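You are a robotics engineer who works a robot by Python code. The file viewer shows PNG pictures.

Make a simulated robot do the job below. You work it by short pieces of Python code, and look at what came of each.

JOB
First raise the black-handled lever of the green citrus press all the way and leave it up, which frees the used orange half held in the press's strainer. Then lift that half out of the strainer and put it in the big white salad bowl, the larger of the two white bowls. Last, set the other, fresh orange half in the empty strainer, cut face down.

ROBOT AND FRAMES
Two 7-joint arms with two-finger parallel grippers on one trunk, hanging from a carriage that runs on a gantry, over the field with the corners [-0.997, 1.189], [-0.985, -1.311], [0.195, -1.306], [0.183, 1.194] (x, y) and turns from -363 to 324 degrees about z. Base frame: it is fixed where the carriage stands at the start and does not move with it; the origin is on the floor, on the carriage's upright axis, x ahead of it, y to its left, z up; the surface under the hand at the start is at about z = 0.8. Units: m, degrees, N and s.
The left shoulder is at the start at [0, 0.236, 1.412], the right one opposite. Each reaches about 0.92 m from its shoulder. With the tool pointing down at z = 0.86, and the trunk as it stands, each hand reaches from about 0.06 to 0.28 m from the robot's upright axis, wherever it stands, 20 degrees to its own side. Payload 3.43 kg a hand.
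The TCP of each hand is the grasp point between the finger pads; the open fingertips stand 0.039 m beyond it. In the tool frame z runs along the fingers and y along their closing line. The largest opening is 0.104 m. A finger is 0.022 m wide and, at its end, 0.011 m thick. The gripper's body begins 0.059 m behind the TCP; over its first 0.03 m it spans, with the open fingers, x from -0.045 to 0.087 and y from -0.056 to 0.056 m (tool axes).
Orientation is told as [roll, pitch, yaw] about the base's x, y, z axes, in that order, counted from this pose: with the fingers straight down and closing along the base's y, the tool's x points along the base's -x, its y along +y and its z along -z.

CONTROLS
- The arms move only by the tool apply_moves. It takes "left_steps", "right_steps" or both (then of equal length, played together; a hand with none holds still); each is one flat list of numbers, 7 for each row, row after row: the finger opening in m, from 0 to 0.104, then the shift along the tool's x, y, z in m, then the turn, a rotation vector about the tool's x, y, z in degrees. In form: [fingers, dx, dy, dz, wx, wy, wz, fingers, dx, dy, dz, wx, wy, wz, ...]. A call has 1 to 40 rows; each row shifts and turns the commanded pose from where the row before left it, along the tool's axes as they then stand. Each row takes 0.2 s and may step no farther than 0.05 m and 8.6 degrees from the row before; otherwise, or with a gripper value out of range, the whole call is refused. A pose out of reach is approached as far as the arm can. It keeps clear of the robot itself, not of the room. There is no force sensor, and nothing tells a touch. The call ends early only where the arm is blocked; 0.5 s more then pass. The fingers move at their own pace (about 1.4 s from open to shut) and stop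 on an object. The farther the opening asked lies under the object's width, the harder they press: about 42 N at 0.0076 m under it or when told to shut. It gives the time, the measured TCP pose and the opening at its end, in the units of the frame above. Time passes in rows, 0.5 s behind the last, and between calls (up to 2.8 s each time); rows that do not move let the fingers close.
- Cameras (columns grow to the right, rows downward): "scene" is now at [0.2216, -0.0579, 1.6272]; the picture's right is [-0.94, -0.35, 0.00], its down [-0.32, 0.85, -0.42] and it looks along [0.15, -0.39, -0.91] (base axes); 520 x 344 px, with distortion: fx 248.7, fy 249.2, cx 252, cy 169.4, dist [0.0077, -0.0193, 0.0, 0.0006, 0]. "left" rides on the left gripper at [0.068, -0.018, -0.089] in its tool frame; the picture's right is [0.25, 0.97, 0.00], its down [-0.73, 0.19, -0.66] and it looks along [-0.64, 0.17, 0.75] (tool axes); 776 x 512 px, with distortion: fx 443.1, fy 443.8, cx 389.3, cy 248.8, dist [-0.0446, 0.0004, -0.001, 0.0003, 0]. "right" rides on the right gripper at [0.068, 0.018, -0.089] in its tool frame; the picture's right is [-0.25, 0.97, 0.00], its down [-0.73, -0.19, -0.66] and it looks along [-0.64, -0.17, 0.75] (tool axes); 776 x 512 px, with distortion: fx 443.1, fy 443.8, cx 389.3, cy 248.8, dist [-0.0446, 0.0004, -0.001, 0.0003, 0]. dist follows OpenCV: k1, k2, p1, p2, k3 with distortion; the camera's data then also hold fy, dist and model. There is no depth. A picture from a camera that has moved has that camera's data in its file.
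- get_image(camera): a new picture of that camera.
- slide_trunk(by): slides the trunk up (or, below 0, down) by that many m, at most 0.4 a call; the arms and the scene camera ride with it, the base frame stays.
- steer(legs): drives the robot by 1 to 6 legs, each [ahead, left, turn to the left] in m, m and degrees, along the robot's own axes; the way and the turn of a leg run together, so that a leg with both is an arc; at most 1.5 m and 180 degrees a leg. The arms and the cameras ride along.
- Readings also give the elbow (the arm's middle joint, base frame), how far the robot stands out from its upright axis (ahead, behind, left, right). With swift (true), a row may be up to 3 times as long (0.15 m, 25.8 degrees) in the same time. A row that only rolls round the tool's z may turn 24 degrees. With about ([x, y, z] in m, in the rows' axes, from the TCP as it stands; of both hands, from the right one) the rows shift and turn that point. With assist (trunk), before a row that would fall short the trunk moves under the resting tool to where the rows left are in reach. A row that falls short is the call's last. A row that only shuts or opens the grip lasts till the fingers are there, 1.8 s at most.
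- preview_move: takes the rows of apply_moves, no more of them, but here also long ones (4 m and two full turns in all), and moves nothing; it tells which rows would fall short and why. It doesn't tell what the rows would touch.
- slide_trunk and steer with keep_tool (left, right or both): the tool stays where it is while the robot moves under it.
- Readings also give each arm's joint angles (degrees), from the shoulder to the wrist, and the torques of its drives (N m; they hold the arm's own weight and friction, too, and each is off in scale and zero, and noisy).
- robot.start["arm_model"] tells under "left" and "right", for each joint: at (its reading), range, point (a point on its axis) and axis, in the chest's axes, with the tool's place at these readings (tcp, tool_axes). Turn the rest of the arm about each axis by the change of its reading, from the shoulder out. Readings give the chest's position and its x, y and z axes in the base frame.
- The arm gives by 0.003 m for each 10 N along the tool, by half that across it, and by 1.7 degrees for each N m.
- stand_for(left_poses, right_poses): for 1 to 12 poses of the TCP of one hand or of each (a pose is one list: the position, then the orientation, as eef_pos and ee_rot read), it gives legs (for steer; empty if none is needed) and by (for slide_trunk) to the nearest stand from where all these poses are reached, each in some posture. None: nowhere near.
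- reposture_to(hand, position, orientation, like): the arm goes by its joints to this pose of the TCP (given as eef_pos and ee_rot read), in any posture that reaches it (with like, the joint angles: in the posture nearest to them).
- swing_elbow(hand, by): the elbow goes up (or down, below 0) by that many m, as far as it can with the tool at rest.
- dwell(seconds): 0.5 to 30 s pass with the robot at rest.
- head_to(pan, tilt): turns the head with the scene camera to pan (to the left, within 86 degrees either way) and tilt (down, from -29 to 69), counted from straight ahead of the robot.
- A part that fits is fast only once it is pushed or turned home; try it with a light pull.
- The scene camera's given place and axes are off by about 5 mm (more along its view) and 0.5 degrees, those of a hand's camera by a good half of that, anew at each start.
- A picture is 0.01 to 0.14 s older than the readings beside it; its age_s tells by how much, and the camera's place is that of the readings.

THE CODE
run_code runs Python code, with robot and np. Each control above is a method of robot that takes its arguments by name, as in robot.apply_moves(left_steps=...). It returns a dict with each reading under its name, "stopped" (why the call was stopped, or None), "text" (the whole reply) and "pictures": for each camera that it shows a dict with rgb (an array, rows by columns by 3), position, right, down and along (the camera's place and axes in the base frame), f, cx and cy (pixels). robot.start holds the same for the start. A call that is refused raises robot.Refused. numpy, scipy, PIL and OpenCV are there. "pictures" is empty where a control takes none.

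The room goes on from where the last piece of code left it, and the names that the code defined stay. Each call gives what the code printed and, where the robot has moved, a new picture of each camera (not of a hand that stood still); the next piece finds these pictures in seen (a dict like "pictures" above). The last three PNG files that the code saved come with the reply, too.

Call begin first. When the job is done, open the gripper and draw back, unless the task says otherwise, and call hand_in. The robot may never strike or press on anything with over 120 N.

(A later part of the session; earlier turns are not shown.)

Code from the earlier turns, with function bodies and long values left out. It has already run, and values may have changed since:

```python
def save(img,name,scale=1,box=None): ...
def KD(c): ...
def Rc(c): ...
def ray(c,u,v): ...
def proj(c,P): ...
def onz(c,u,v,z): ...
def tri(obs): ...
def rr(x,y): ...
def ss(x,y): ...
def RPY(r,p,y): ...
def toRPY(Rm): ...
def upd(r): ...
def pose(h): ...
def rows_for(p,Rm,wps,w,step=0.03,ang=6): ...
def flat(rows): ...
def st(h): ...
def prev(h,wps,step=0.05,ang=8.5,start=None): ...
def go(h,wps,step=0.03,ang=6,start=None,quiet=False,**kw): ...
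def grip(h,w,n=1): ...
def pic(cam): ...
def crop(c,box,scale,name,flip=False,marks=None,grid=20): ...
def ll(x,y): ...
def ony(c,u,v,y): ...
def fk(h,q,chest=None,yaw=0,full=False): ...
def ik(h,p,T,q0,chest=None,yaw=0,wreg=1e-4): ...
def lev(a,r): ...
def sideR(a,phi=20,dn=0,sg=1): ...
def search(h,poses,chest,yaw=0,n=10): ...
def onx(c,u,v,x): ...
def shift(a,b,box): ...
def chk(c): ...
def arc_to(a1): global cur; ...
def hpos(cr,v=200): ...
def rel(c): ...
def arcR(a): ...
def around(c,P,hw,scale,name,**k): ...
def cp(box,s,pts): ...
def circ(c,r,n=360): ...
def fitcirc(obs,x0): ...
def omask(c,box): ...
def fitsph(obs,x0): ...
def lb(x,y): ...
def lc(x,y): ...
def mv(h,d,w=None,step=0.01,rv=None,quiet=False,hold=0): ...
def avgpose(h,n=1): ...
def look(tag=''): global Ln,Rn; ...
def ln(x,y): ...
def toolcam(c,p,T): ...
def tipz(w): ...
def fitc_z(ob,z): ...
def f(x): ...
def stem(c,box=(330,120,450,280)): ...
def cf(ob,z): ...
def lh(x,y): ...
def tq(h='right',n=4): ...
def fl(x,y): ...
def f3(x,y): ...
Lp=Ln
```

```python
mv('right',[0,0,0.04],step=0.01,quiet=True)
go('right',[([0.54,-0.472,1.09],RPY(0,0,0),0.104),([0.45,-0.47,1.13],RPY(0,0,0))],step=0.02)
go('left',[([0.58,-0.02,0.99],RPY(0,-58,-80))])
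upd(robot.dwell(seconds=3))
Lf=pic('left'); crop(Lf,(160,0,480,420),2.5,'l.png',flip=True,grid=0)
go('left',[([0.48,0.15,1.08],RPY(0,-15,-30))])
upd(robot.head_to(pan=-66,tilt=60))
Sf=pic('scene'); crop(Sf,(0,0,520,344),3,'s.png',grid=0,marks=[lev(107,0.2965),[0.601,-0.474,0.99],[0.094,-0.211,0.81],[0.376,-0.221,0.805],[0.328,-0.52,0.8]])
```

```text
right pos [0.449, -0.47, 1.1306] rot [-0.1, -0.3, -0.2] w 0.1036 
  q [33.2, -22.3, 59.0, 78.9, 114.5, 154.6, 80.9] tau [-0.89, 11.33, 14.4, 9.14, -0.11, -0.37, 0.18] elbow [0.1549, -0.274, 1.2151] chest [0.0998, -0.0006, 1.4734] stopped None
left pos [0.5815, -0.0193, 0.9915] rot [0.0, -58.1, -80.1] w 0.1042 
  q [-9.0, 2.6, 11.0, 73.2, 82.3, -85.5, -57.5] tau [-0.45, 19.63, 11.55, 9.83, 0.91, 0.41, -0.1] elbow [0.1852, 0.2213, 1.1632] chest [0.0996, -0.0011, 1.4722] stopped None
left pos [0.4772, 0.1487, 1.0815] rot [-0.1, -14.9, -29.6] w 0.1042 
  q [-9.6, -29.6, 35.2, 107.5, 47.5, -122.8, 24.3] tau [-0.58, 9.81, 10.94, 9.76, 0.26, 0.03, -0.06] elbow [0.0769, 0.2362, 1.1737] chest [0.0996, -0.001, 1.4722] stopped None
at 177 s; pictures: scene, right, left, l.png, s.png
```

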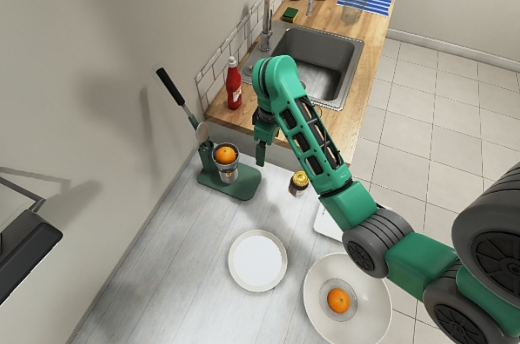

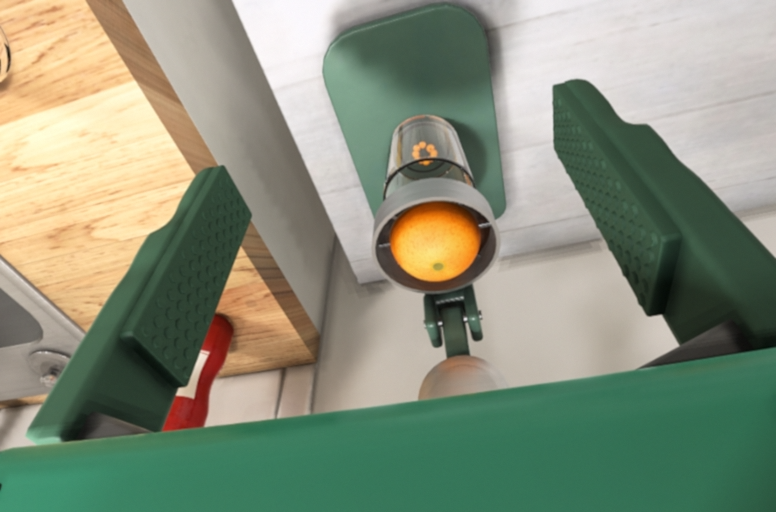

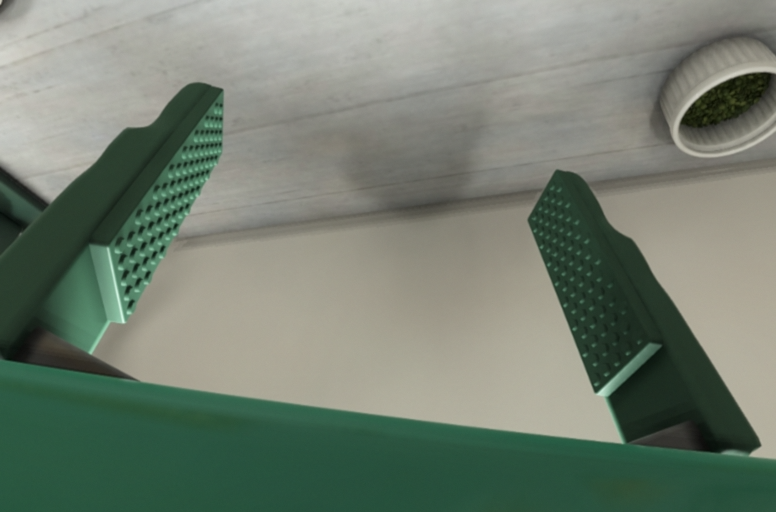

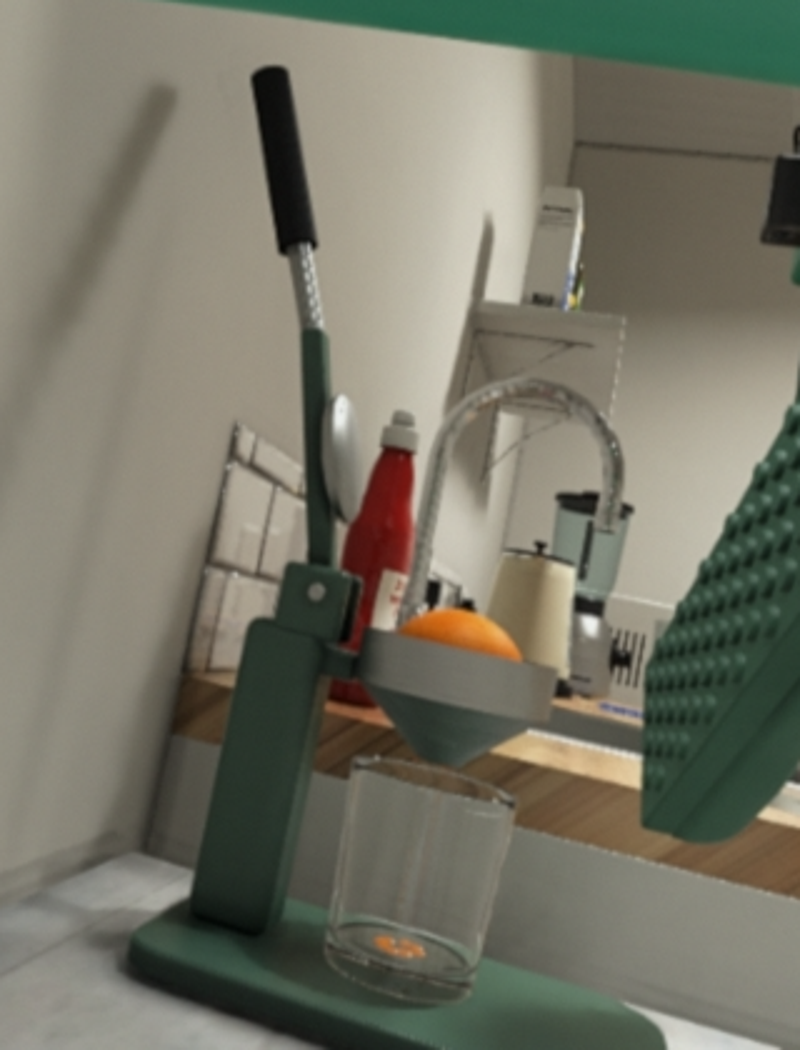

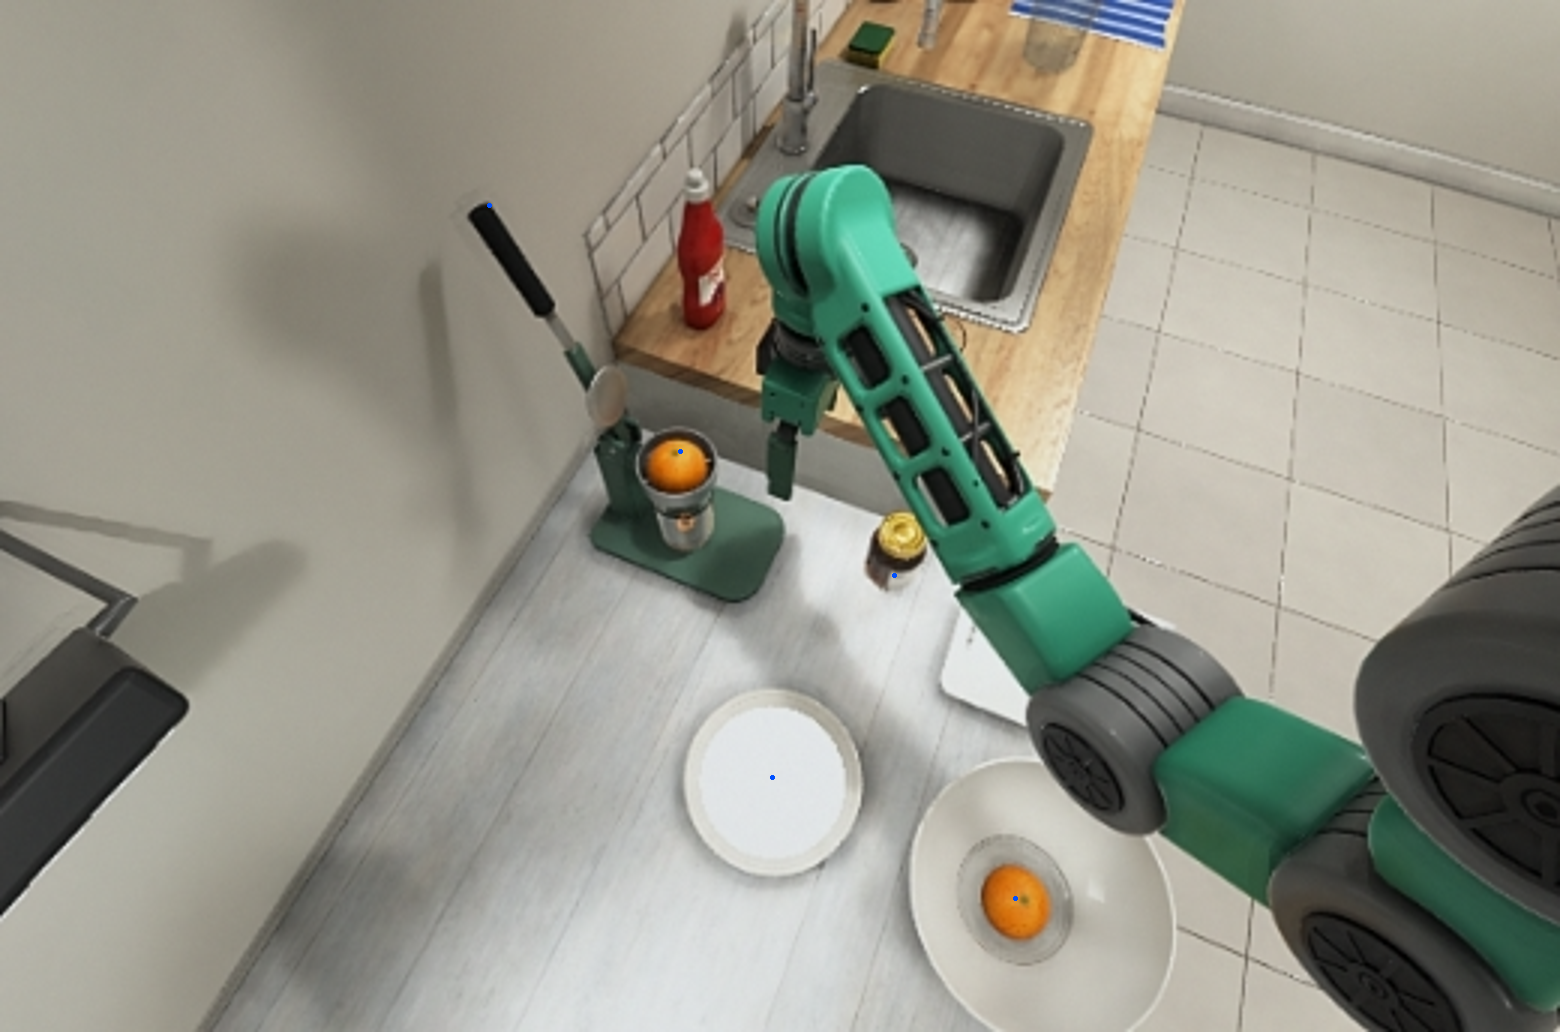

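Request:
hand_in()

```text
Handed in.
```

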